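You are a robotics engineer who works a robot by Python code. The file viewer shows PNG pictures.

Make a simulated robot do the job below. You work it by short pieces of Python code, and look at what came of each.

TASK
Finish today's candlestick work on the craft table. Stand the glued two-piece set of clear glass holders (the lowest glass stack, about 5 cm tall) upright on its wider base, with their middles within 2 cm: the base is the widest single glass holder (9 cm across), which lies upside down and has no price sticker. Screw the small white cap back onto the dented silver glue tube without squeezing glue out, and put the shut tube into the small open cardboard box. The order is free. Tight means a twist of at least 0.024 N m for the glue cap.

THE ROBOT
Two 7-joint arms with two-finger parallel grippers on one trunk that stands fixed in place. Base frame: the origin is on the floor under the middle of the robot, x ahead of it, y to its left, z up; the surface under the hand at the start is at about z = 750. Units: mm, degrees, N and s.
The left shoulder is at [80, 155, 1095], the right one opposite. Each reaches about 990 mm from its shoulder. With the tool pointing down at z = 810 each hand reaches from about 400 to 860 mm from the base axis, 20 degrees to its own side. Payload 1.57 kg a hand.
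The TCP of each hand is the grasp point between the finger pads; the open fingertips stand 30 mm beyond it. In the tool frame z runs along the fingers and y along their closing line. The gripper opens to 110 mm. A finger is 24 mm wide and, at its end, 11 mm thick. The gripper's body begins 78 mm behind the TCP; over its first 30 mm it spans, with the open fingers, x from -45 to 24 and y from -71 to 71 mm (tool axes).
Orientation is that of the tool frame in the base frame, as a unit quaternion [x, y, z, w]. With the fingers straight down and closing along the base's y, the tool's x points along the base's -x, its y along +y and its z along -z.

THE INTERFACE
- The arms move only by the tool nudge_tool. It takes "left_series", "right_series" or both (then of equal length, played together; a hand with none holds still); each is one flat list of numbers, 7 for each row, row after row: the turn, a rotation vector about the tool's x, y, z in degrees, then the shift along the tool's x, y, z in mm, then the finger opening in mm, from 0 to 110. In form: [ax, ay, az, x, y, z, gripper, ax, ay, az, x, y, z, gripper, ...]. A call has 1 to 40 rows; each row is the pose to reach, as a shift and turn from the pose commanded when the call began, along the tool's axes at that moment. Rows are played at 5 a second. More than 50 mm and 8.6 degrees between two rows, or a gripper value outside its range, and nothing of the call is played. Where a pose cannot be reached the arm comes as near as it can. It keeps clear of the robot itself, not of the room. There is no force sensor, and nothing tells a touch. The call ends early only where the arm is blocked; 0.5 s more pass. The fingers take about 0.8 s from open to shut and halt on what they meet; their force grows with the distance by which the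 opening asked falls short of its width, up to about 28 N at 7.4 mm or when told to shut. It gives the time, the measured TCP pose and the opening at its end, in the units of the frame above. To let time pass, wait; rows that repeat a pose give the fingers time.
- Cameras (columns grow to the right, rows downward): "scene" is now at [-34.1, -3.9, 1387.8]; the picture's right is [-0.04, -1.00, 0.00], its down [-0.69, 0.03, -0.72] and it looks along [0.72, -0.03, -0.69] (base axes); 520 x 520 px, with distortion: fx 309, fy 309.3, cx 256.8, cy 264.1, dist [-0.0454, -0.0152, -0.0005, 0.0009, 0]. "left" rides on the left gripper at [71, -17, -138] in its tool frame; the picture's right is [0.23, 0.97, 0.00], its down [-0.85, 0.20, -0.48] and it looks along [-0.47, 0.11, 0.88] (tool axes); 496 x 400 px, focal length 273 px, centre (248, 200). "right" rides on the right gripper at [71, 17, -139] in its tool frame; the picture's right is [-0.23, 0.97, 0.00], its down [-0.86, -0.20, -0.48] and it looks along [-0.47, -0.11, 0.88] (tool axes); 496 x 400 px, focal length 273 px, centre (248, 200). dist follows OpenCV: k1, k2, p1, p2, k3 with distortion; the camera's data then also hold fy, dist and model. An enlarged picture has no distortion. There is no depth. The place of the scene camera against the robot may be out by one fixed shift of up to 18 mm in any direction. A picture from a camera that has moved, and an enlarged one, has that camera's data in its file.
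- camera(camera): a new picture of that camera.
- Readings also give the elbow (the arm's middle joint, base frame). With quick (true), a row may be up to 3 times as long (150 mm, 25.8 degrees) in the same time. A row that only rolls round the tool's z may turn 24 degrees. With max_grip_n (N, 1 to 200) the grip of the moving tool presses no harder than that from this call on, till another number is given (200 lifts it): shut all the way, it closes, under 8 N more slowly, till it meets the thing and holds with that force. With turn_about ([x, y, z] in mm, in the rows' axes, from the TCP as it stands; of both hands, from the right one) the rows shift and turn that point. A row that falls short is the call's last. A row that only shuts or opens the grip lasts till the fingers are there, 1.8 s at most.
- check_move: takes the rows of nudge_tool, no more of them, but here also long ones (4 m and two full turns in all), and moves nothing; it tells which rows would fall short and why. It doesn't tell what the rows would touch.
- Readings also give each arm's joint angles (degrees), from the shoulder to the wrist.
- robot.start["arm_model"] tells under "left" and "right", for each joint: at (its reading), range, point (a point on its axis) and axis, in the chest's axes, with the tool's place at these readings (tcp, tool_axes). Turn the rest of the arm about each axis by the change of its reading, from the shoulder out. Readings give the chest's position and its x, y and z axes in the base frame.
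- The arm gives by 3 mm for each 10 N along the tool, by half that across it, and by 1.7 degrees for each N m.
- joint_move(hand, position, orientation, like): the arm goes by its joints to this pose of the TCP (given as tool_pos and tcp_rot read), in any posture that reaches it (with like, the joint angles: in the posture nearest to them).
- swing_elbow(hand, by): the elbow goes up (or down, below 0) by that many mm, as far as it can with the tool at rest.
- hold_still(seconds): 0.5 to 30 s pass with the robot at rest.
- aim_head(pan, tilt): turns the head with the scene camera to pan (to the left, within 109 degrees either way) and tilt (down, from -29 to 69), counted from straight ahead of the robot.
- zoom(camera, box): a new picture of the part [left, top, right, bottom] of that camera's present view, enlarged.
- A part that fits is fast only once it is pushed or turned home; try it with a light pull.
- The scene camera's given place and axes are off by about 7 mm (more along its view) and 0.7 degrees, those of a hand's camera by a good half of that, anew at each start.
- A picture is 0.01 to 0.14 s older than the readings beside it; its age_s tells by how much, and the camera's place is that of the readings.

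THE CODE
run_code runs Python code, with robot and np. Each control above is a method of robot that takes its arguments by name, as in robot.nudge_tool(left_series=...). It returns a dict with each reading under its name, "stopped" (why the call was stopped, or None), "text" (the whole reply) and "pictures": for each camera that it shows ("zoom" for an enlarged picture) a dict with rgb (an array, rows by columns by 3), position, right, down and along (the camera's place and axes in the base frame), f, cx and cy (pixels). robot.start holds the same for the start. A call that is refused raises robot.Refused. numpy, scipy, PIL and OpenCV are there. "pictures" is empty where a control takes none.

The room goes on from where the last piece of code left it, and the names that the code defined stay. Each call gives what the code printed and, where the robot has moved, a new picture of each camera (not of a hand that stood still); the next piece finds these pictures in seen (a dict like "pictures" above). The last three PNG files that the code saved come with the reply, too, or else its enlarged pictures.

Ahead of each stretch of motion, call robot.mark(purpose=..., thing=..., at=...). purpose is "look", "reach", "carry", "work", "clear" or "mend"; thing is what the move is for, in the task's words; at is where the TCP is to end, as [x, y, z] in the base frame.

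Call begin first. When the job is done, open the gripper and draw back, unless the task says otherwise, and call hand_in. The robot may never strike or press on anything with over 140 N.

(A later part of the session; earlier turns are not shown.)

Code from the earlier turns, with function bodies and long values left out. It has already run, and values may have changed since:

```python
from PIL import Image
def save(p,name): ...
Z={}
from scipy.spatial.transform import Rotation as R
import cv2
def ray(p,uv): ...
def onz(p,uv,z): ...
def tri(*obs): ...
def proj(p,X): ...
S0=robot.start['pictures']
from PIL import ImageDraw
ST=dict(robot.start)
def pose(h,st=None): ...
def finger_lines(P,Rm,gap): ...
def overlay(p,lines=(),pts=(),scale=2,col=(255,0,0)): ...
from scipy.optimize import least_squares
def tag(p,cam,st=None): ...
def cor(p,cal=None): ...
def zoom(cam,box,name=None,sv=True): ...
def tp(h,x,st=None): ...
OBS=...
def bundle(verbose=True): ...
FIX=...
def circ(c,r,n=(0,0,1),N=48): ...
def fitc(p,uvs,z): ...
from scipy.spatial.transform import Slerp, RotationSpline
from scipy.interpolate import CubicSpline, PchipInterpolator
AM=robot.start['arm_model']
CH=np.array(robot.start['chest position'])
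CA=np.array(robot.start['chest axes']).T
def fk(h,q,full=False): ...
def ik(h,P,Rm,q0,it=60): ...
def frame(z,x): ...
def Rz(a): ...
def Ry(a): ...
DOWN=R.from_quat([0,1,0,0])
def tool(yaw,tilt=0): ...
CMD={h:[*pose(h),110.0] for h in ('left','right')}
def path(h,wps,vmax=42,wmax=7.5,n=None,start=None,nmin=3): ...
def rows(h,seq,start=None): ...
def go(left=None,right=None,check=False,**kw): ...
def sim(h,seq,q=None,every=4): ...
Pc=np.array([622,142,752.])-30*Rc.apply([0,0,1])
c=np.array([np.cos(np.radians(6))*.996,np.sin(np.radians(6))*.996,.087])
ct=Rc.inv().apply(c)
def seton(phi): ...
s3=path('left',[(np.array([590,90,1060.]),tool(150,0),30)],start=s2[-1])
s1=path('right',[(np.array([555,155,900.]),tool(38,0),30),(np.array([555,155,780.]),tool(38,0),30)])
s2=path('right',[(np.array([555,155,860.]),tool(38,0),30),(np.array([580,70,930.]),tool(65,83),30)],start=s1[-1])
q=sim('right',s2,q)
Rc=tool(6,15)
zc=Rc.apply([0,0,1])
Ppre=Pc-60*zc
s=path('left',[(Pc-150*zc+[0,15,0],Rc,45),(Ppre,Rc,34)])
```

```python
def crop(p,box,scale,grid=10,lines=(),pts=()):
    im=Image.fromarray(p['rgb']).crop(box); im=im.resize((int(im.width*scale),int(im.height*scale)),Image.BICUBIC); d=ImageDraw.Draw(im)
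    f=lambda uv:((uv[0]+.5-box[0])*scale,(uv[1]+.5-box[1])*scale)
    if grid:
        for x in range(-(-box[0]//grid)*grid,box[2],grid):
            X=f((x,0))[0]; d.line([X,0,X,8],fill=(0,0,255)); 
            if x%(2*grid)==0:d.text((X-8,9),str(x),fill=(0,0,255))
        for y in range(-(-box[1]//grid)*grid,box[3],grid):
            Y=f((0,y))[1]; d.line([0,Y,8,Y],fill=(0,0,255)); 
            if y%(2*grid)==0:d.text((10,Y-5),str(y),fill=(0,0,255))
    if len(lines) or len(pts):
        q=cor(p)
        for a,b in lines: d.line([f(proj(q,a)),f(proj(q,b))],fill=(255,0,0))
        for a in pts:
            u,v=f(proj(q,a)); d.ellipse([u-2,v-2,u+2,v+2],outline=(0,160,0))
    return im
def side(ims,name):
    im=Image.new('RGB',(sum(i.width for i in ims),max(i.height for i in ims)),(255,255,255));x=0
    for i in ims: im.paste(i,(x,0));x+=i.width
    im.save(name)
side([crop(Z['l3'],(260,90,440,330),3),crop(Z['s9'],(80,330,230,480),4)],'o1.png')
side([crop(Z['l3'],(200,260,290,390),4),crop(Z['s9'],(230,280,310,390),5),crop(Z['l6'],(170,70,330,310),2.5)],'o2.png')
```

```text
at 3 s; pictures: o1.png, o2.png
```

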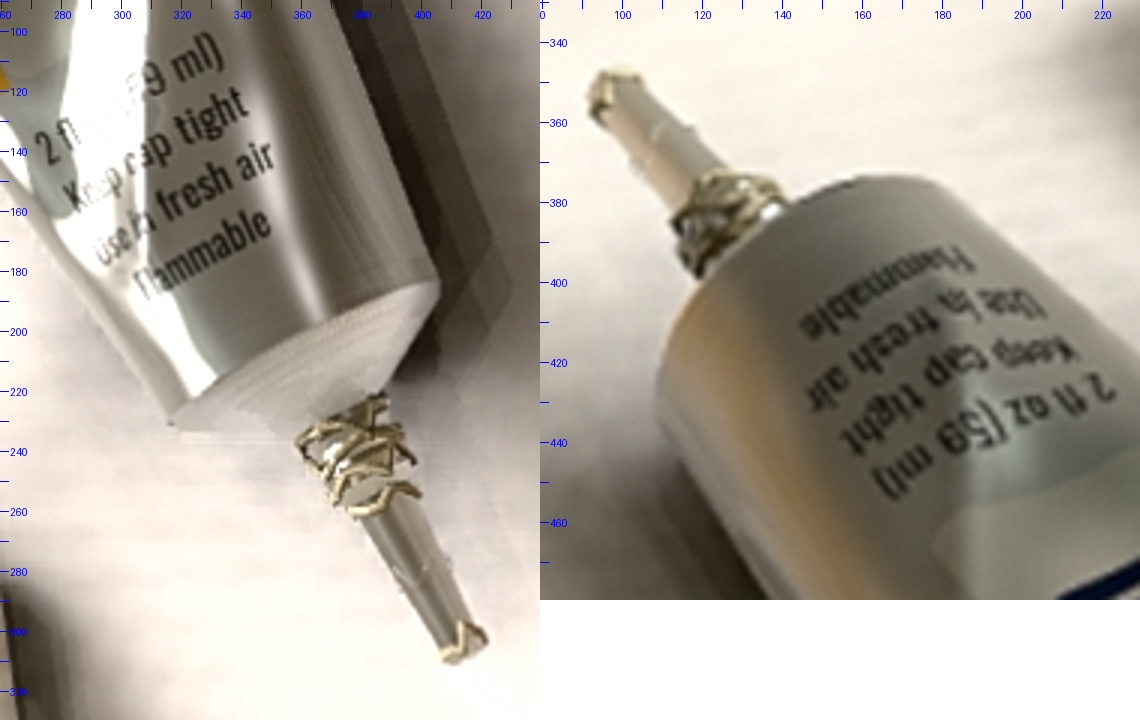

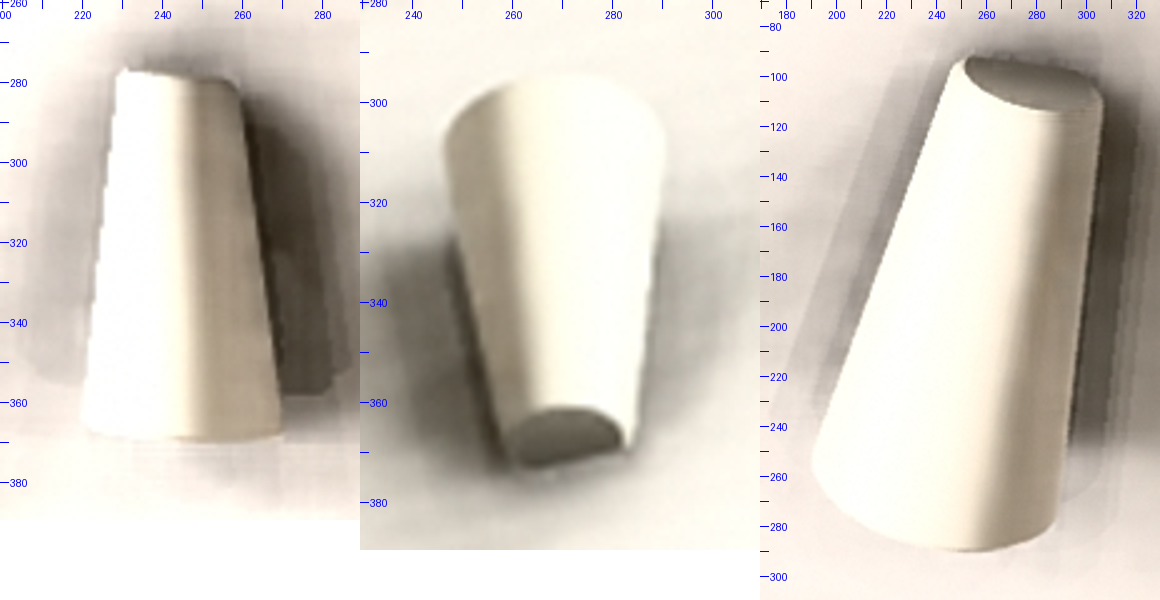

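```python
OBS['tip']=[('l3',(414.5,306)),('l7',(330,366)),('s9',(97,351))]
OBS['e']=[('l3',(347,164)),('l7',(317,101)),('s9',(147,410.5))]
OBS['F']=[('l3',(307,185)),('l7',(201,133)),('s9',(186,394))]
OBS['r']=[('l3',(349,141)),('l7',(335,47)),('s9',(148,430))]
del OBS['capn']
FIX+=[('l6',(121,226),tp('left',(12,-17.5,29)),1),('l6',(441,297),tp('left',(12,17.5,29)),1),('s9',(192,276),tp('left',(12,17.5,29)),1),('s9',(306,265),tp('left',(12,-17.5,29)),1)]
PT=bundle()
SIL={'l3':[(228.5,282),(225,315),(221,355),(260,286),(265,322),(269.5,360),(235,369),(250,369.7)],
 's9':[(246,308),(251,330),(257.5,362),(290.5,308),(288.5,330),(285,362),(270,294),(255,298.5),(283,297.5)],
 'l6':[(244,100),(222,160),(196,234),(305.5,115),(300,180),(292,250),(250,290),(215,281),(275,286)]}
ENDF={'l6':[(262,106),(285,114),(300,112)],'s9':[(264,363),(271,361),(278,363)],'l3':[(235,277.5),(250,279)]}
def conepts(x,N=90):
    A=x[:3];B=x[3:6];n=(B-A)/np.linalg.norm(B-A)
    return np.array([a for a,_ in circ(A,x[6],n,N)]),np.array([a for a,_ in circ(B,x[7],n,N)])
def projN(p,X):
    d=X-p['position'];z=d@p['along'];return np.c_[p['cx']+p['f']*(d@p['right'])/z,p['cy']+p['f']*(d@p['down'])/z]
def hulld(uv,q):
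    from scipy.spatial import ConvexHull
    e=ConvexHull(uv).equations; return (np.array(q)@e[:,:2].T+e[:,2]).max(1)
def rescone(x):
    a,b=conepts(x);r=[]
    for k in SIL:
        p=cor(Z[k]);s=np.linalg.norm(x[:3]-p['position'])/p['f']
        r+=list(hulld(projN(p,np.r_[a,b]),SIL[k])*s)+list(hulld(projN(p,a),ENDF[k])*s*.5)
    return np.array(r)
s=least_squares(rescone,[610,140,752,635,143,755,4.5,7],diff_step=1e-5);CAP=s.x
with np.printoptions(precision=2):print(CAP,np.abs(s.fun).max(),np.linalg.norm(CAP[3:6]-CAP[:3]))
def conelines(x):
    n=x[3:6]-x[:3];return circ(x[:3],x[6],n)+circ(x[3:6],x[7],n)
L=conelines(CAP)
side([crop(Z['l3'],(200,260,290,390),4,lines=L),crop(Z['s9'],(230,280,310,390),5,lines=L),crop(Z['l6'],(170,70,330,310),2.5,lines=L)],'o2.png')
```

```text
{'scene': array([-9.05,  9.8 , 15.9 ,  0.32, -0.16, -0.62]), 'left': array([-0.83, -1.63, -1.26,  0.03,  0.31,  0.11]), 'right': array([ 1.92,  0.48, -1.61, -0.04,  0.11,  0.27])}
cost 10.807266339971948 maxres 2.1926997863571542
tip [601.7 194.8 768.1] [1.4 0.8 1.8]
tail1 [470.5 115.  748.6] [1.4 0.9 2.3]
tail2 [497.5  81.4 748. ] [1.5 0.8 2.4]
set [693.9 296.1 803.6] [2.2 1.3 2.6]
b1 [ 589.3 -129.8  830.1] [1.7 1.2 2.2]
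b2 [ 579.3 -346.5  832.9] [1.5 1.4 2.2]
b3 [ 716.  -353.2  831.6] [2.5 1.8 3. ]
e [565.9 172.7 775.7] [1.3 0.7 1.9]
F [574.2 162.1 774.8] [1.3 0.7 1.9]
r [560.2 172.2 773.2] [1.3 0.7 1.9]
[608.05 141.   752.43 634.01 144.22 755.39   4.24   7.46] 0.4785753290653616 26.319563182740154
at 3 s; pictures: o2.png
```

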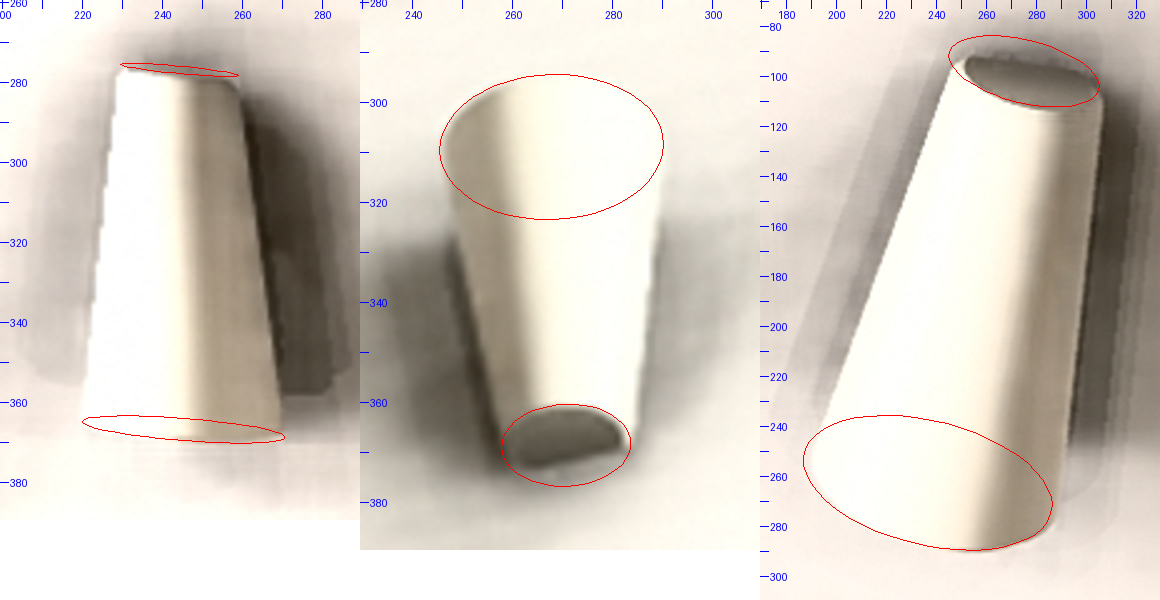

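```python
Rc=tool(7,12); zc=Rc.apply([0,0,1]); xc=Rc.apply([1,0,0])
corner=np.array([609.5,141.2,749.7])
Pc=corner-12*xc-30*zc
print(Pc)
s=path('left',[(Pc,Rc,28)],vmax=16)
robot.mark(purpose='reach',thing='small white cap',at=[float(x) for x in Pc])
r=go(left=s)
zoom('left',[205,130,287,196],'l8'); zoom('scene',[175,230,235,290],'s10')
```

```text
[615.  141.9 781.5]
left pos [615.3 141.7 781.1] err [ 0.3 -0.2 -0.4] rot err 0.09 gap 29.0 q [-8.2, 48.4, -9.4, 110.5, -22.8, 10.5, 30.8]
t 4.6 stopped None
at 5 s; pictures: scene, left, l8.png, s10.png
```

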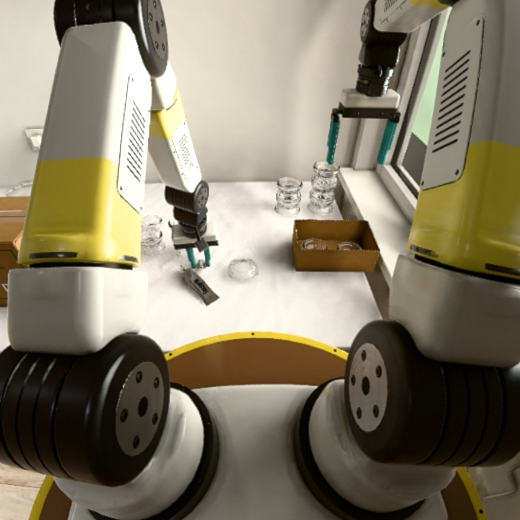

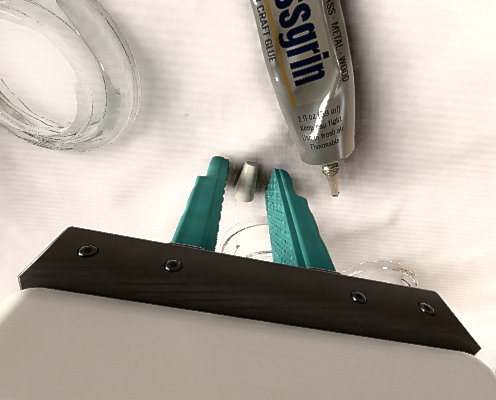

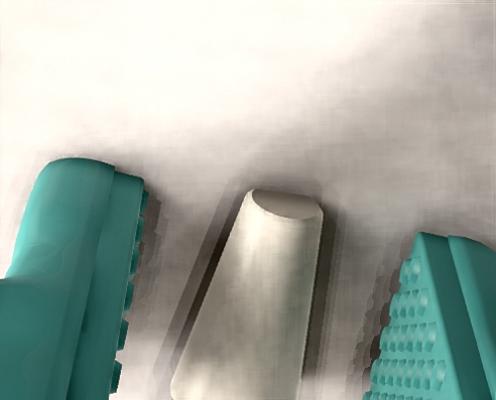

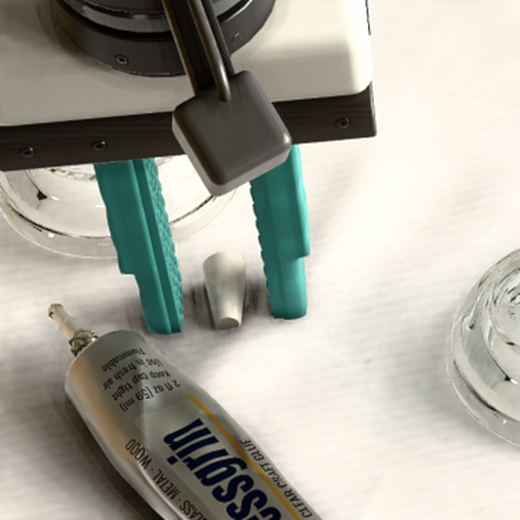

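```python
zoom('left',[205,145,287,211],'l8',False); zoom('left',[285,110,367,176],'l9',False);zoom('left',[285,140,367,206],'l10',False)
P,Rm=pose('left');L=conelines(CAP)+finger_lines(P,Rm,29)
side([crop(Z['l8'],(60,20,496,400),1.5,20,lines=L),crop(Z['s10'],(130,220,330,350),3,lines=L)],'o1.png')
side([crop(Z['l9'],(0,0,496,400),1.2,20,pts=[PT[k] for k in 'eFr']),crop(Z['l10'],(150,100,400,400),1.6,20,pts=[PT['tip']])],'o2.png')
```

```text
at 5 s; pictures: o1.png, o2.png
```

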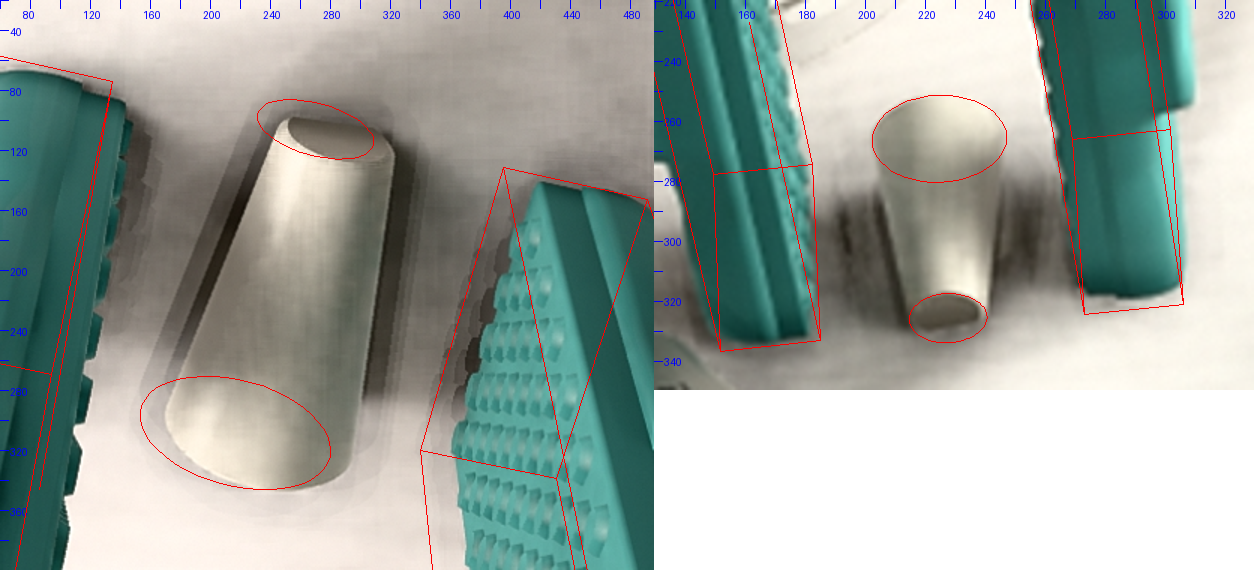

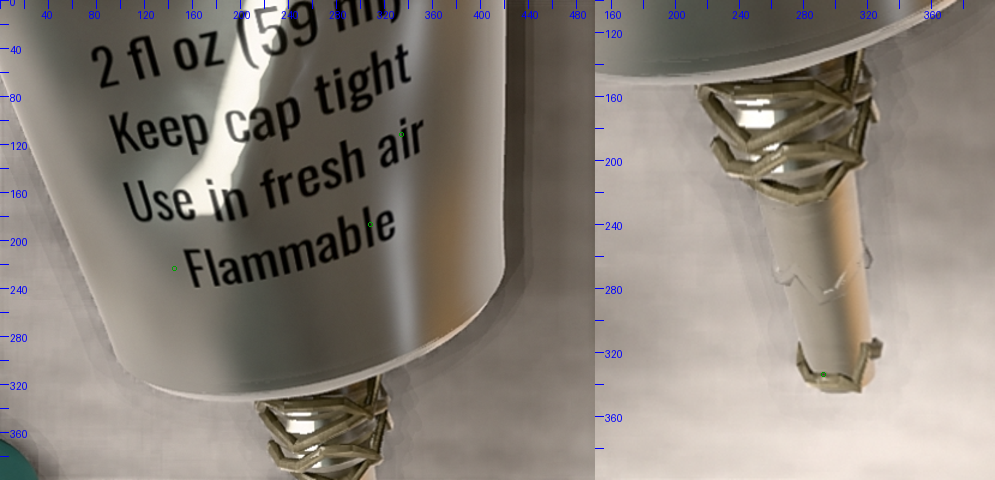

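```python
OBS['tip'].append(('l10',(301,333))); OBS['e'].append(('l9',(321,186)));OBS['F'].append(('l9',(160,224)));OBS['r'].append(('l9',(348,113)))
FIX+=[('l8',(143,88),tp('left',(12,-15.2,29)),1),('l8',(419,140),tp('left',(12,15.2,29)),1)]
robot.mark(purpose='reach',thing='small white cap',at=[float(x) for x in Pc])
r=go(left=[(Pc,Rc,0)],max_grip_n=12)
zoom('left',[205,145,287,211],'l11'); zoom('scene',[175,230,235,290],'s11')
PT=bundle()
```

```text
left pos [614.8 141.8 781.1] err [-0.2 -0.1 -0.4] rot err 0.24 gap 14.0 q [-8.3, 48.4, -9.5, 110.6, -22.8, 10.4, 30.8]
t 6.2 stopped None
{'scene': array([-9.8 , 10.07, 16.13,  0.35, -0.11, -0.6 ]), 'left': array([-1.04, -1.73, -1.75,  0.1 ,  0.26,  0.17]), 'right': array([ 1.93,  0.48, -1.62, -0.05,  0.1 ,  0.28])}
cost 20.591930278070535 maxres 2.464935983866541
tip [600.4 194.3 769.5] [1.2 0.7 1.6]
tail1 [469.5 114.9 750.3] [1.3 0.8 2.2]
tail2 [496.4  81.3 749.7] [1.4 0.8 2.3]
set [692.6 295.3 804.9] [2.1 1.3 2.4]
b1 [ 589.3 -129.7  830.2] [1.7 1.3 2.2]
b2 [ 579.2 -346.5  833. ] [1.5 1.4 2.3]
b3 [ 715.9 -353.2  831.8] [2.5 1.8 3. ]
e [564.7 172.3 777.2] [1.1 0.6 1.8]
F [573.  161.7 776.4] [1.2 0.6 1.9]
r [559.1 171.8 774.8] [1.1 0.6 1.9]
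at 6 s; pictures: scene, left, l11.png, s11.png
```

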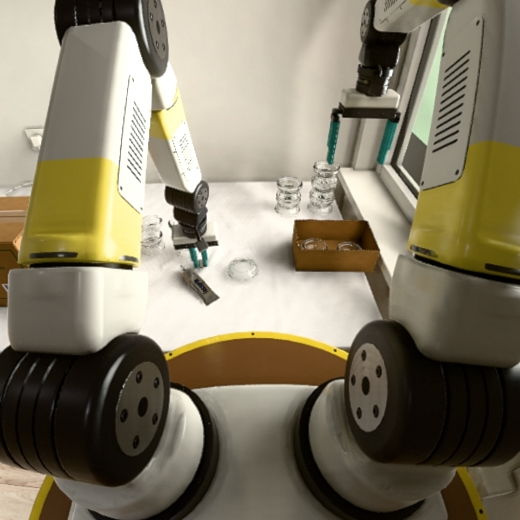

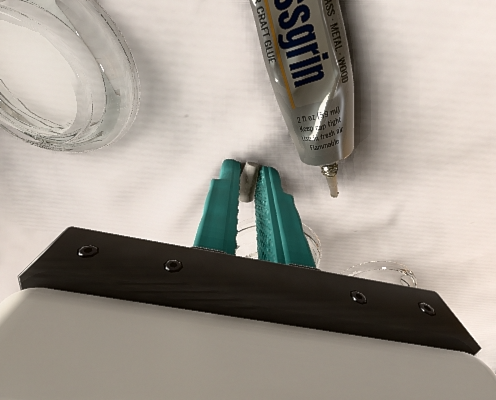

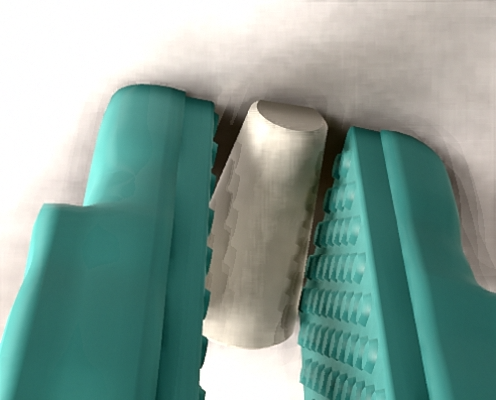

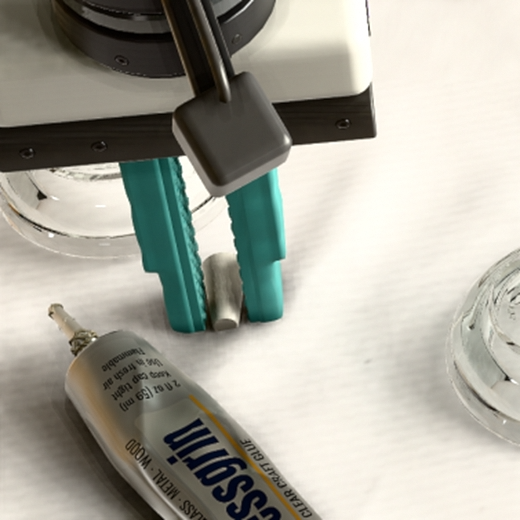

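```python
T0=(PT['tail1']+PT['tail2'])/2; T1=PT['tip']; ut=(T1-T0)/np.linalg.norm(T1-T0); vt=np.cross([0,0,1],ut);vt/=np.linalg.norm(vt)
print(T0,T1,np.linalg.norm(T1-T0),np.degrees(np.arctan2(ut[1],ut[0])),np.degrees(np.arcsin(ut[2])))
def rect(p,O,a,b,ra,rb,sc=6):
    A,B=np.meshgrid(np.arange(ra[0],ra[1],1/sc),np.arange(rb[0],rb[1],1/sc))
    X=O+A[...,None]*a+B[...,None]*b
    uv=projN(cor(p),X.reshape(-1,3)).reshape(*A.shape,2).astype(np.float32)
    im=Image.fromarray(cv2.remap(p['rgb'],uv[...,0],uv[...,1],cv2.INTER_CUBIC));d=ImageDraw.Draw(im)
    for x in range(-(-ra[0]//10)*10,ra[1],10): d.line([(x-ra[0])*sc,0,(x-ra[0])*sc,im.height],fill=(0,0,255) if x==0 else (120,160,255));d.text(((x-ra[0])*sc+2,2),str(x),fill=(255,0,0))
    for y in range(-(-rb[0]//10)*10,rb[1],10): d.line([0,(y-rb[0])*sc,im.width,(y-rb[0])*sc],fill=(0,0,255) if y==0 else (120,160,255));d.text((2,(y-rb[0])*sc+2),str(y),fill=(255,0,0))
    return im
zoom('left',[225,0,395,210],'l12',False)
ims=[rect(Z[k],T0,ut,-vt,(-10,165),(-28,28)) for k in ('l1','l12','s2')]
im=Image.new('RGB',(ims[0].width,sum(i.height for i in ims)))
for i,x in enumerate(ims): im.paste(x,(0,i*x.height))
im.save('o1.png')
```

```text
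[483.   98.1 750. ] [600.4 194.3 769.5] 153.0825822047739 39.318468566878245 7.326456298259342
at 6 s; pictures: o1.png
```

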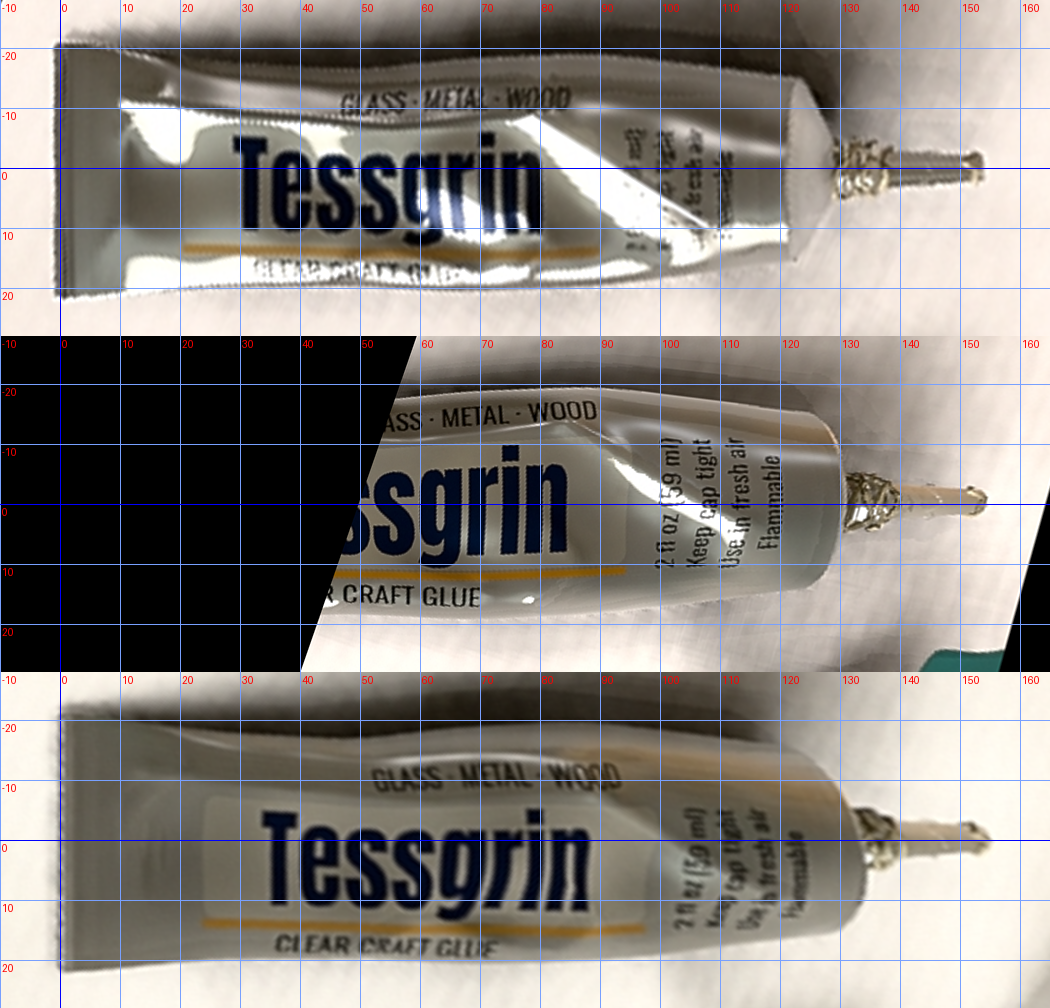

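```python
def handpts(P,Rm,g=60):
    q=[(x,s*(g/2+y),z) for x in (-12,12) for s in (-1,1) for y in (0,14) for z in (30,10,-10,-30,-55,-78)]
    q+=[(x,y,z) for x in (-45,-10,24) for y in np.linspace(-71,71,7) for z in (-78,-108,-135)]
    q+=[(x,y,z) for x in (58,90) for y in (-35,0,35) for z in (-125,-160)]
    q+=[(50*np.cos(a),50*np.sin(a),z) for a in np.arange(8)*np.pi/4 for z in (-160,-200,-243,-280)]
    return P+Rm.apply(q)
def armpts(h,q,g):
    P,Rm,pts,ax=fk(h,q,True); hp=handpts(P,Rm,g)
    fa=np.array([pts[3]+(pts[5]-pts[3])*t for t in np.linspace(0,1,8)])
    return np.r_[hp,fa],np.r_[np.zeros(len(hp)),np.full(8,55.)]
def both(sl,sr,ql=None,qr=None,every=3):
    from scipy.spatial.distance import cdist
    ql=ql if ql is not None else ST['left_joint angles'];qr=qr if qr is not None else ST['right_joint angles']
    sl=sl or [tuple(CMD['left'])];sr=sr or [tuple(CMD['right'])]
    N=max(len(sl),len(sr))
    for i in range(N):
        a=sl[min(i,len(sl)-1)];b=sr[min(i,len(sr)-1)]
        ql,e1=ik('left',a[0],a[1],ql);qr,e2=ik('right',b[0],b[1],qr)
        A,ra=armpts('left',ql,14 if a[2]<14 else a[2]);B,rb=armpts('right',qr,b[2])
        if i%every==0 or i==N-1: print(i,'gap %.0f'%(cdist(A,B)-ra[:,None]-rb[None]).min(),'minz %.0f %.0f'%(A[:,2].min(),B[:,2].min()),a[0].round(),ql.round(),b[0].round(),qr.round(),'ERR' if max(e1,e2)>1e-3 else '')
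    return ql,qr
cdir=CAP[3:6]-CAP[:3];cdir/=np.linalg.norm(cdir); ct=Rc.inv().apply(cdir)
def align(a,b):
    v=np.cross(a,b);return R.from_rotvec(v/np.linalg.norm(v)*np.arctan2(np.linalg.norm(v),a@b))
def seton(phi,ct,dirn=np.array([0,0,-1.])):
    r=frame([np.cos(np.radians(phi)),np.sin(np.radians(phi)),0],[0,0,1])
    return align(r.apply(ct),dirn)*r
Rs=seton(-50,ct); print(Rs.as_matrix()*100)
Rt=tool(39.3,7.3); zt=Rt.apply([0,0,1]); Pt=T0+95*ut-22*zt; print('Pt',Pt)
Pst=np.array([620,310,1000.])
sl=path('left',[(Pc-70*zc,Rc,0),(np.array([605,230,960.]),Slerp([0,1],R.concatenate([Rc,Rs]))(0.3),0),(Pst,Rs,0)])
sr=[tuple(CMD['right'])]*6+path('right',[(Pt-170*zt+[0,-40,0],Rt,70),(Pt-55*zt,Rt,56)],n=len(sl)-6)
print(len(sl)); ql,qr=both(sl,sr,every=2)
print(go(sl,sr,check=True))
```

```text
[[  6.1 -76.6  64. ]
 [ -7.5 -64.3 -76.2]
 [ 99.5  -0.1  -9.7]]
Pt [553.7 156.  783.9]
22
0 gap 271 minz 759 1045 [613. 141. 791.] [ -8.  48.  -9. 110. -23.  12.  30.] [ 653. -250. 1075.] [ 4. 31. -2. 79. -9. 70. -3.] 
2 gap 261 minz 824 1045 [601. 140. 857.] [ -6.  38.  -5. 113. -21.  19.  29.] [ 653. -250. 1075.] [ 4. 31. -2. 79. -9. 70. -3.] 
4 gap 296 minz 876 1045 [602. 168. 910.] [ 13.  33.  10. 109.  -8.  31.  21.] [ 653. -250. 1075.] [ 4. 31. -2. 79. -9. 70. -3.] 
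6 gap 342 minz 912 1045 [604. 212. 948.] [ 27.  32.  17. 102.   4.  43.  14.] [ 649. -240. 1075.] [ 4. 30. -2. 80. -9. 69. -3.] 
8 gap 316 minz 927 1040 [606. 238. 965.] [35. 35. 19. 97. 14. 52. 14.] [ 616. -167. 1070.] [ -2.  25.   1.  91. -10.  63.  -0.] 
10 gap 252 minz 937 1024 [608. 257. 975.] [41. 37. 21. 94. 23. 58. 16.] [ 583.  -85. 1055.] [ -8.  23.   4. 100. -12.  57.   3.] 
12 gap 210 minz 948 999 [610. 274. 984.] [46. 40. 22. 92. 32. 63. 19.] [ 559.  -15. 1030.] [-14.  24.   6. 105. -13.  51.   6.] 
14 gap 171 minz 959 967 [612. 289. 991.] [51. 43. 23. 92. 41. 66. 23.] [544.  44. 999.] [-18.  28.   8. 107. -16.  45.   7.] 
16 gap 137 minz 960 931 [615. 300. 996.] [55. 45. 24. 94. 50. 67. 27.] [537.  92. 962.] [-22.  33.  10. 107. -19.  40.   7.] 
18 gap 114 minz 960 878 [617. 308. 999.] [59. 46. 26. 98. 60. 66. 30.] [539. 128. 910.] [-26.  40.   8. 105. -22.  34.  10.] 
20 gap 105 minz 962 815 [ 620.  310. 1000.] [ 62.  47.  27. 103.  68.  64.  31.] [547. 149. 847.] [-28.  49.   6. 102. -23.  29.  13.] 
21 gap 103 minz 963 807 [ 620.  310. 1000.] [ 62.  47.  28. 104.  70.  64.  31.] [548. 152. 838.] [-28.  50.   6. 101. -24.  29.  13.] 
every row is in reach
at 6 s; pictures: scene
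```

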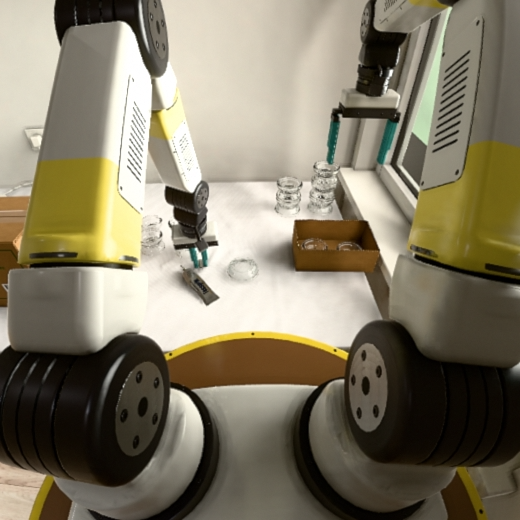

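```python
L0=tag(dict(S0['left']),'left',robot.start); Z['L0']=L0
b1=onz(cor(L0),(375,69),749);b2=onz(cor(L0),(333,168),749);print(b1,b2)
for z in (850,870,890,910,930): print(z,onz(cor(L0),(455,80),z),onz(cor(L0),(381,222),z))
```

```text
[468.6 503.4 749. ] [660.9 500.5 749. ]
850 [460.4 580.6 850. ] [711.3 586.8 850. ]
870 [461.9 566.5 870. ] [701.3 572.4 870. ]
890 [463.5 552.4 890. ] [691.2 558.  890. ]
910 [465.1 538.3 910. ] [681.2 543.7 910. ]
930 [466.7 524.2 930. ] [671.1 529.3 930. ]
at 6 s; pictures: none, as the robot has not moved
```

```python
Pst=np.array([645,275,1040.])
sl=path('left',[(Pc-70*zc,Rc,0),(np.array([610,215,980.]),Slerp([0,1],R.concatenate([Rc,Rs]))(0.3),0),(Pst,Rs,0)])
sr=[tuple(CMD['right'])]*6+path('right',[(Pt-170*zt+[0,-40,0],Rt,70),(Pt-55*zt,Rt,56)],n=len(sl)-6)
ql,qr=both(sl,sr,every=4)
t=go(sl,sr,check=True);print(t)
if t.startswith('every'):
    robot.mark(purpose='reach',thing='glue tube (left hand carries the cap up)',at=[float(x) for x in Pt])
    r=go(sl,sr)
    zoom('left',[205,145,287,211],'l13')
```

```text
0 gap 271 minz 759 1045 [613. 141. 791.] [ -8.  48.  -9. 110. -23.  12.  31.] [ 653. -250. 1075.] [ 4. 31. -2. 79. -9. 70. -3.] 
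4 gap 290 minz 884 1045 [603. 164. 918.] [ 12.  32.  10. 108.  -8.  32.  21.] [ 653. -250. 1075.] [ 4. 31. -2. 79. -9. 70. -3.] 
8 gap 294 minz 949 1040 [612. 221. 987.] [32. 33. 19. 97. 15. 53. 16.] [ 616. -167. 1070.] [ -2.  25.   1.  91. -10.  63.  -0.] 
12 gap 185 minz 979 999 [ 621.  249. 1016.] [43. 37. 21. 92. 34. 64. 22.] [ 559.  -15. 1030.] [-14.  24.   6. 105. -13.  51.   6.] 
16 gap 120 minz 998 931 [ 633.  268. 1034.] [51. 41. 24. 95. 53. 66. 30.] [537.  92. 962.] [-22.  33.  10. 107. -19.  40.   7.] 
20 gap 76 minz 1002 815 [ 644.  275. 1040.] [ 57.  43.  28. 105.  73.  62.  33.] [547. 149. 847.] [-28.  49.   6. 102. -23.  29.  13.] 
21 gap 74 minz 1003 807 [ 645.  275. 1040.] [ 58.  43.  28. 105.  75.  62.  33.] [548. 152. 838.] [-28.  50.   6. 101. -24.  29.  13.] 
every row is in reach
left pos [ 644.1  275.8 1040.1] err [-0.9  0.8  0.1] rot err 0.21 gap 13.9 q [56.5, 41.6, 26.3, 106.0, 75.5, 63.3, 32.3]
right pos [548.5 152.5 839. ] err [0.2 0.9 0.5] rot err 0.28 gap 56.2 q [-28.8, 49.2, 5.0, 102.1, -23.1, 28.3, 12.6]
t 11.7 stopped None
at 12 s; pictures: scene, right, left, l13.png
```

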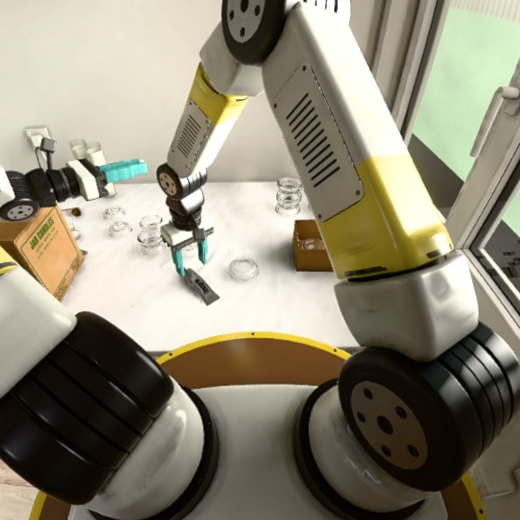

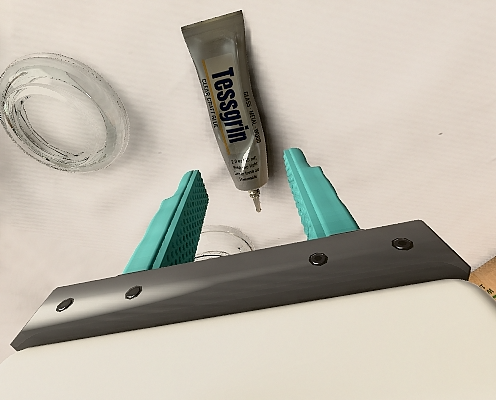

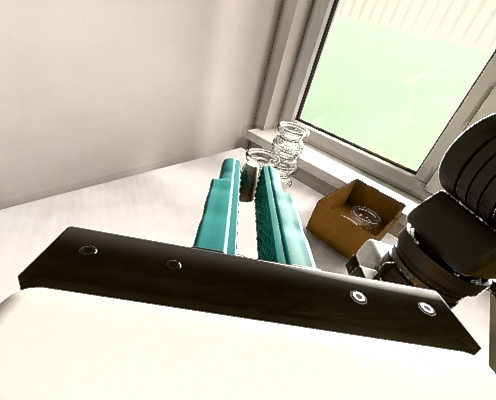

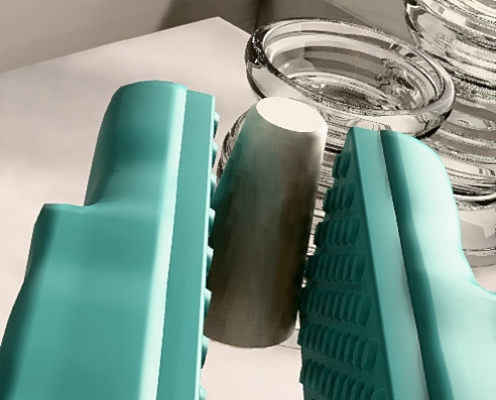

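```python
zoom('right',[205,140,287,215],'r5',False); zoom('right',[170,0,270,80],'r6',False); zoom('right',[170,130,320,220],'r7',False)
side([crop(Z['r5'],(0,0,496,400),1.3,20,pts=[PT[k] for k in ['e','F','r','tip']]),crop(Z['r6'],(0,0,496,400),1.3,20,pts=[PT['tail1'],PT['tail2']])],'o1.png')
P,Rm=pose('right')
crop(Z['r7'],(0,0,496,400),2,20,lines=finger_lines(P,Rm,56.2)).save('o2.png')
```

```text
at 12 s; pictures: o1.png, o2.png
```

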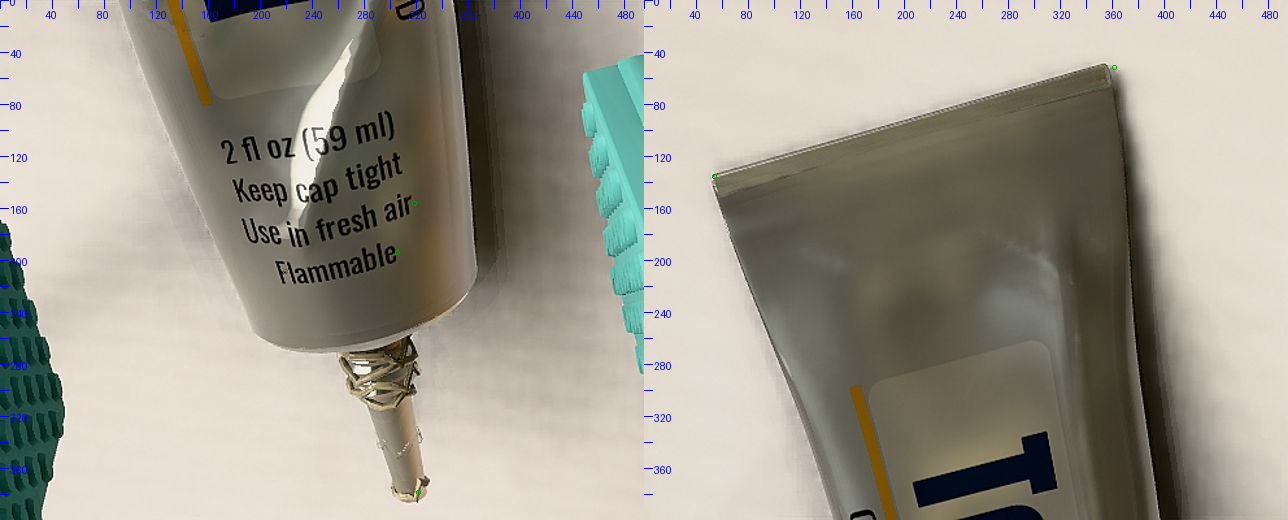

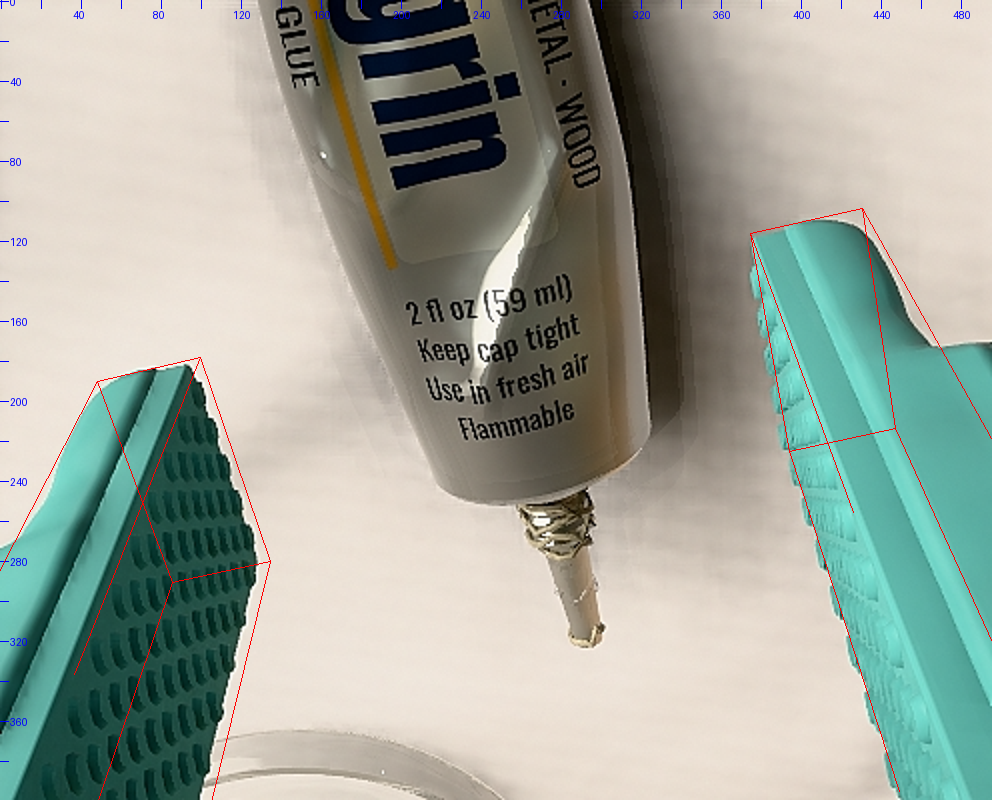

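```python
OBS['tip'].append(('r5',(314,378)));OBS['e'].append(('r5',(300,195)));OBS['F'].append(('r5',(216,209)));OBS['r'].append(('r5',(313,157)))
OBS['tail1'].append(('r6',(355,50)));OBS['tail2'].append(('r6',(53,135)))
FIX+=[('r7',(94,182),tp('right',(12,-28.8,29.5)),.7),('r7',(376,117),tp('right',(12,28.8,29.5)),.7)]
PT=bundle()
T0=(PT['tail1']+PT['tail2'])/2; T1=PT['tip']; ut=(T1-T0)/np.linalg.norm(T1-T0)
Pt=T0+95*ut-22*zt-[0.2,0.9,0]; print(Pt)
robot.mark(purpose='reach',thing='glue tube',at=[float(x) for x in Pt])
r=go(right=path('right',[(Pt,Rt,50)],vmax=18),max_grip_n=3)
r=go(right=[(Pt,Rt,0)],max_grip_n=3)
zoom('right',[190,130,320,270],'r8'); zoom('scene',[165,245,230,310],'s12')
```

```text
{'scene': array([-9.39, 10.82, 16.57,  0.42, -0.13, -0.61]), 'left': array([-0.93, -1.69, -1.5 ,  0.13,  0.19,  0.17]), 'right': array([ 2.25,  0.31, -2.2 , -0.09,  0.17,  0.16])}
cost 22.557601992857187 maxres 2.5333677142983495
tip [600.3 193.8 769.8] [0.9 0.6 1.3]
tail1 [469.4 114.3 750.7] [0.7 0.5 1.7]
tail2 [496.1  81.3 750.3] [0.8 0.6 1.8]
set [692.1 294.9 805.6] [1.9 1.1 2.2]
b1 [ 589.  -129.5  830.8] [1.3 1.1 2. ]
b2 [ 579.4 -346.3  833.2] [1.3 1.2 2.1]
b3 [ 716.2 -352.7  832.1] [2.1 1.7 2.8]
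e [564.6 171.9 777.7] [0.8 0.5 1.3]
F [572.8 161.5 777. ] [0.8 0.5 1.4]
r [559.  171.4 775.3] [0.8 0.5 1.4]
[553.4 154.7 784.3]
right pos [551.4 155.  785.5] err [-2.   0.3  1.2] rot err 0.14 gap 54.9 q [-29.6, 55.7, 2.9, 100.3, -24.1, 23.2, 13.5]
t 13.6 stopped None
right pos [551.7 155.3 784.8] err [-1.7  0.6  0.5] rot err 0.41 gap 37.4 q [-29.1, 55.6, 3.3, 100.2, -23.9, 23.4, 13.1]
t 15.0 stopped None
at 15 s; pictures: scene, right, r8.png, s12.png
```

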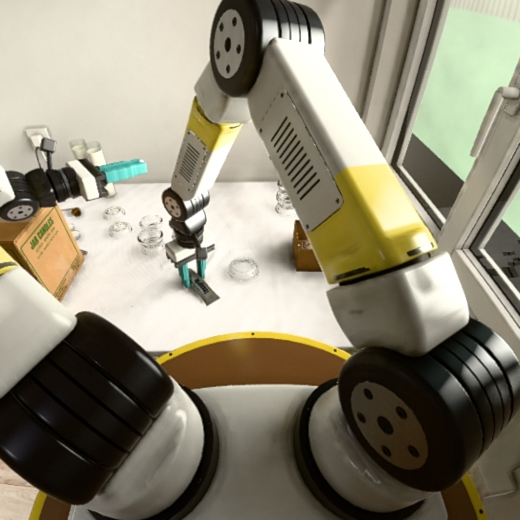

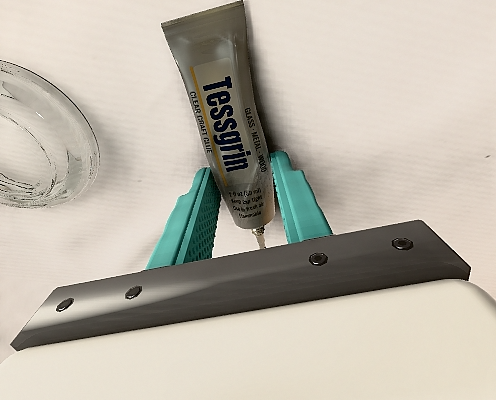

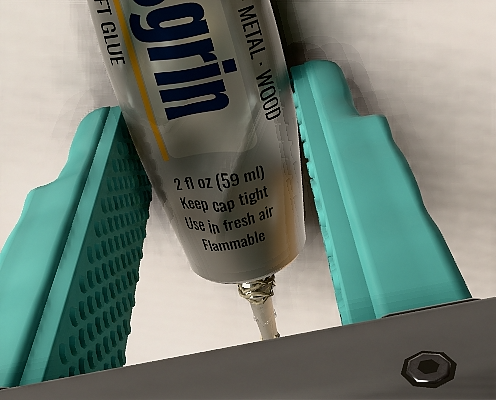

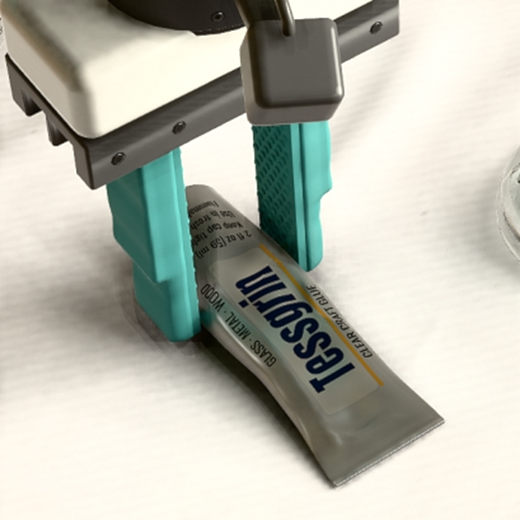

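```python
robot.mark(purpose='carry',thing='glue tube',at=[float(x) for x in Pt+[0,0,70]])
r=go(right=path('right',[(Pt+[3,-3,70],Rt,0)],vmax=20))
zoom('right',[190,130,320,270],'r9')
```

```text
right pos [555.2 150.7 855. ] err [-1.2 -1.   0.7] rot err 0.41 gap 37.4 q [-27.7, 47.8, 6.0, 101.1, -22.1, 30.5, 11.0]
t 16.7 stopped None
at 17 s; pictures: scene, right, r9.png
```

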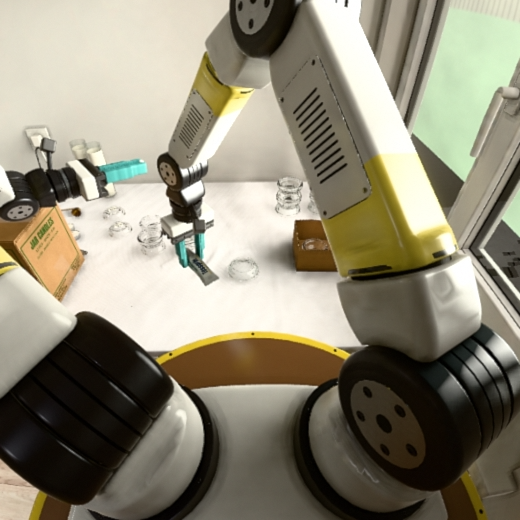

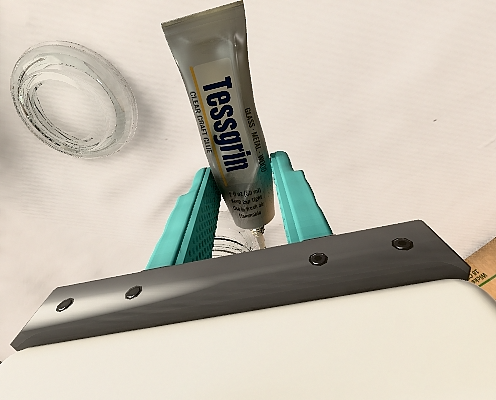

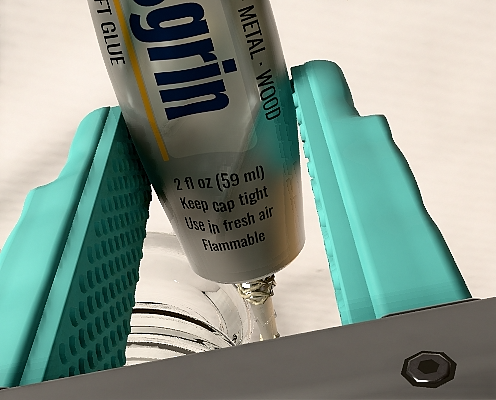

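```python
s=least_squares(rescone,CAP,diff_step=1e-5);CAP=s.x;print(CAP)
Pg,Rg=Z['l11']['tool']
capN=Rg.inv().apply(CAP[:3]-Pg);capW=Rg.inv().apply(CAP[3:6]-Pg);print(capN,capW)
capN[1]=capW[1]=0; ct=(capW-capN)/np.linalg.norm(capW-capN)
Pg,Rg=Z['r8']['tool']; tipT=Rg.inv().apply(T1-Pg); tailT=Rg.inv().apply(T0-Pg);print(tipT,tailT)
tipT[1]=0;tailT[1]=0; tt=(tipT-tailT)/np.linalg.norm(tipT-tailT)
Rw=tool(55,90); Rw=align(Rw.apply(tt),np.array([0,0,1.]))*Rw
Wtip=np.array([640,60,980.]); Pw=Wtip-Rw.apply(tipT); print(Pw)
Rs=seton(-50,ct); Pl=Wtip+[0,0,25]-Rs.apply(capW)
sr=path('right',[(Pw,Rw,0)],wmax=6.5)
sl=[tuple(CMD['left'])]*7+path('left',[(Pl+[0,50,20],Rs,0),(Pl,Rs,0)],n=len(sr)-4)
ql,qr=both(sl,sr,every=2); print(go(sl,sr,check=True))
```

```text
[606.6 140.2 754.3 632.4 143.4 757.4   4.2   7.4]
[13.7 -0.6 24.5] [-12.3  -0.6  26.8]
[-59.6  -1.   22.7] [93.4 -1.3 22.8]
[627.   41.4 920.4]
0 gap 73 minz 1003 824 [ 645.  275. 1040.] [ 56.  42.  26. 105.  76.  63.  33.] [558. 150. 855.] [-27.  48.   6. 101. -23.  29.  11.] 
2 gap 106 minz 1003 832 [ 645.  275. 1040.] [ 56.  42.  26. 105.  76.  63.  33.] [567. 135. 865.] [-24.  44.   5. 110. -25.  12.   9.] 
4 gap 138 minz 1003 844 [ 645.  275. 1040.] [ 56.  42.  26. 105.  76.  63.  33.] [580. 116. 876.] [-18.  41.   5. 119. -29.  -9.   5.] 
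6 gap 174 minz 1003 858 [ 645.  275. 1040.] [ 56.  42.  26. 105.  76.  63.  33.] [592.  97. 887.] [-10.  42.   6. 125. -35. -29.   2.] 
8 gap 170 minz 1003 874 [ 640.  253. 1040.] [ 56.  41.  27. 109.  78.  62.  30.] [604.  78. 899.] [ -2.  46.   6. 127. -43. -47.  -2.] 
10 gap 132 minz 1002 849 [ 630.  200. 1040.] [ 54.  40.  30. 116.  85.  58.  23.] [616.  59. 910.] [  6.  52.   7. 124. -53. -63.  -5.] 
12 gap 102 minz 1002 832 [ 624.  149. 1040.] [ 52.  40.  33. 122.  92.  54.  15.] [626.  43. 919.] [ 10.  58.   8. 120. -61. -74.  -6.] 
14 gap 83 minz 992 831 [ 624.   99. 1030.] [ 48.  42.  35. 125. 101.  51.   7.] [627.  41. 920.] [ 11.  59.   8. 119. -62. -75.  -6.] 
16 gap 73 minz 982 831 [ 624.   80. 1020.] [ 46.  44.  35. 126. 105.  51.   2.] [627.  41. 920.] [ 11.  59.   8. 119. -62. -75.  -6.] 
every row is in reach
at 17 s; pictures: scene
```

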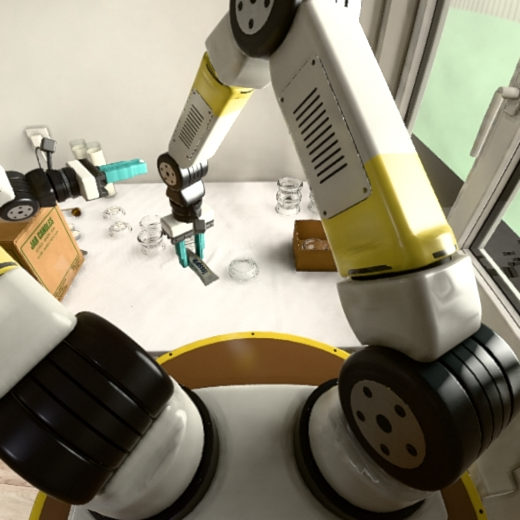

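```python
robot.mark(purpose='carry',thing='glue tube upright, cap over its nozzle',at=[float(x) for x in Pw])
r=go(sl,sr)
def zoomat(cam,X,half,name,sv=True):
    p=seen_now(cam); u,v=proj(cor(p),X)
    if cam=='scene': box=[u-half,v-half,u+half,v+half]
    else: box=[u-half*1.24,v-half,u+half*1.24,v+half]
    Wd,H=(520,520) if cam=='scene' else (496,400)
    box=np.array(box); box[[0,2]]+=max(0,-box[0])-max(0,box[2]-Wd); box[[1,3]]+=max(0,-box[1])-max(0,box[3]-H)
    return zoom(cam,box,name,sv)
def seen_now(cam): return tag(robot.camera(camera=cam)['pictures'][cam],cam)
zoomat('scene',Wtip+[0,0,10],40,'s13');zoomat('left',Wtip+[0,0,10],50,'l14');zoomat('right',Wtip-[0,0,20],50,'r10')
```

```text
left pos [ 622.7   80.9 1021.5] err [-0.8  1.3  1.8] rot err 0.13 gap 13.9 q [46.2, 42.7, 35.2, 126.8, 104.7, 50.9, 2.7]
right pos [625.2  42.5 920.1] err [-1.8  1.1 -0.3] rot err 0.23 gap 37.4 q [10.3, 58.2, 6.8, 119.9, -61.4, -76.7, -6.5]
t 21.1 stopped None
at 21 s; pictures: scene, right, left, s13.png, l14.png, r10.png
```

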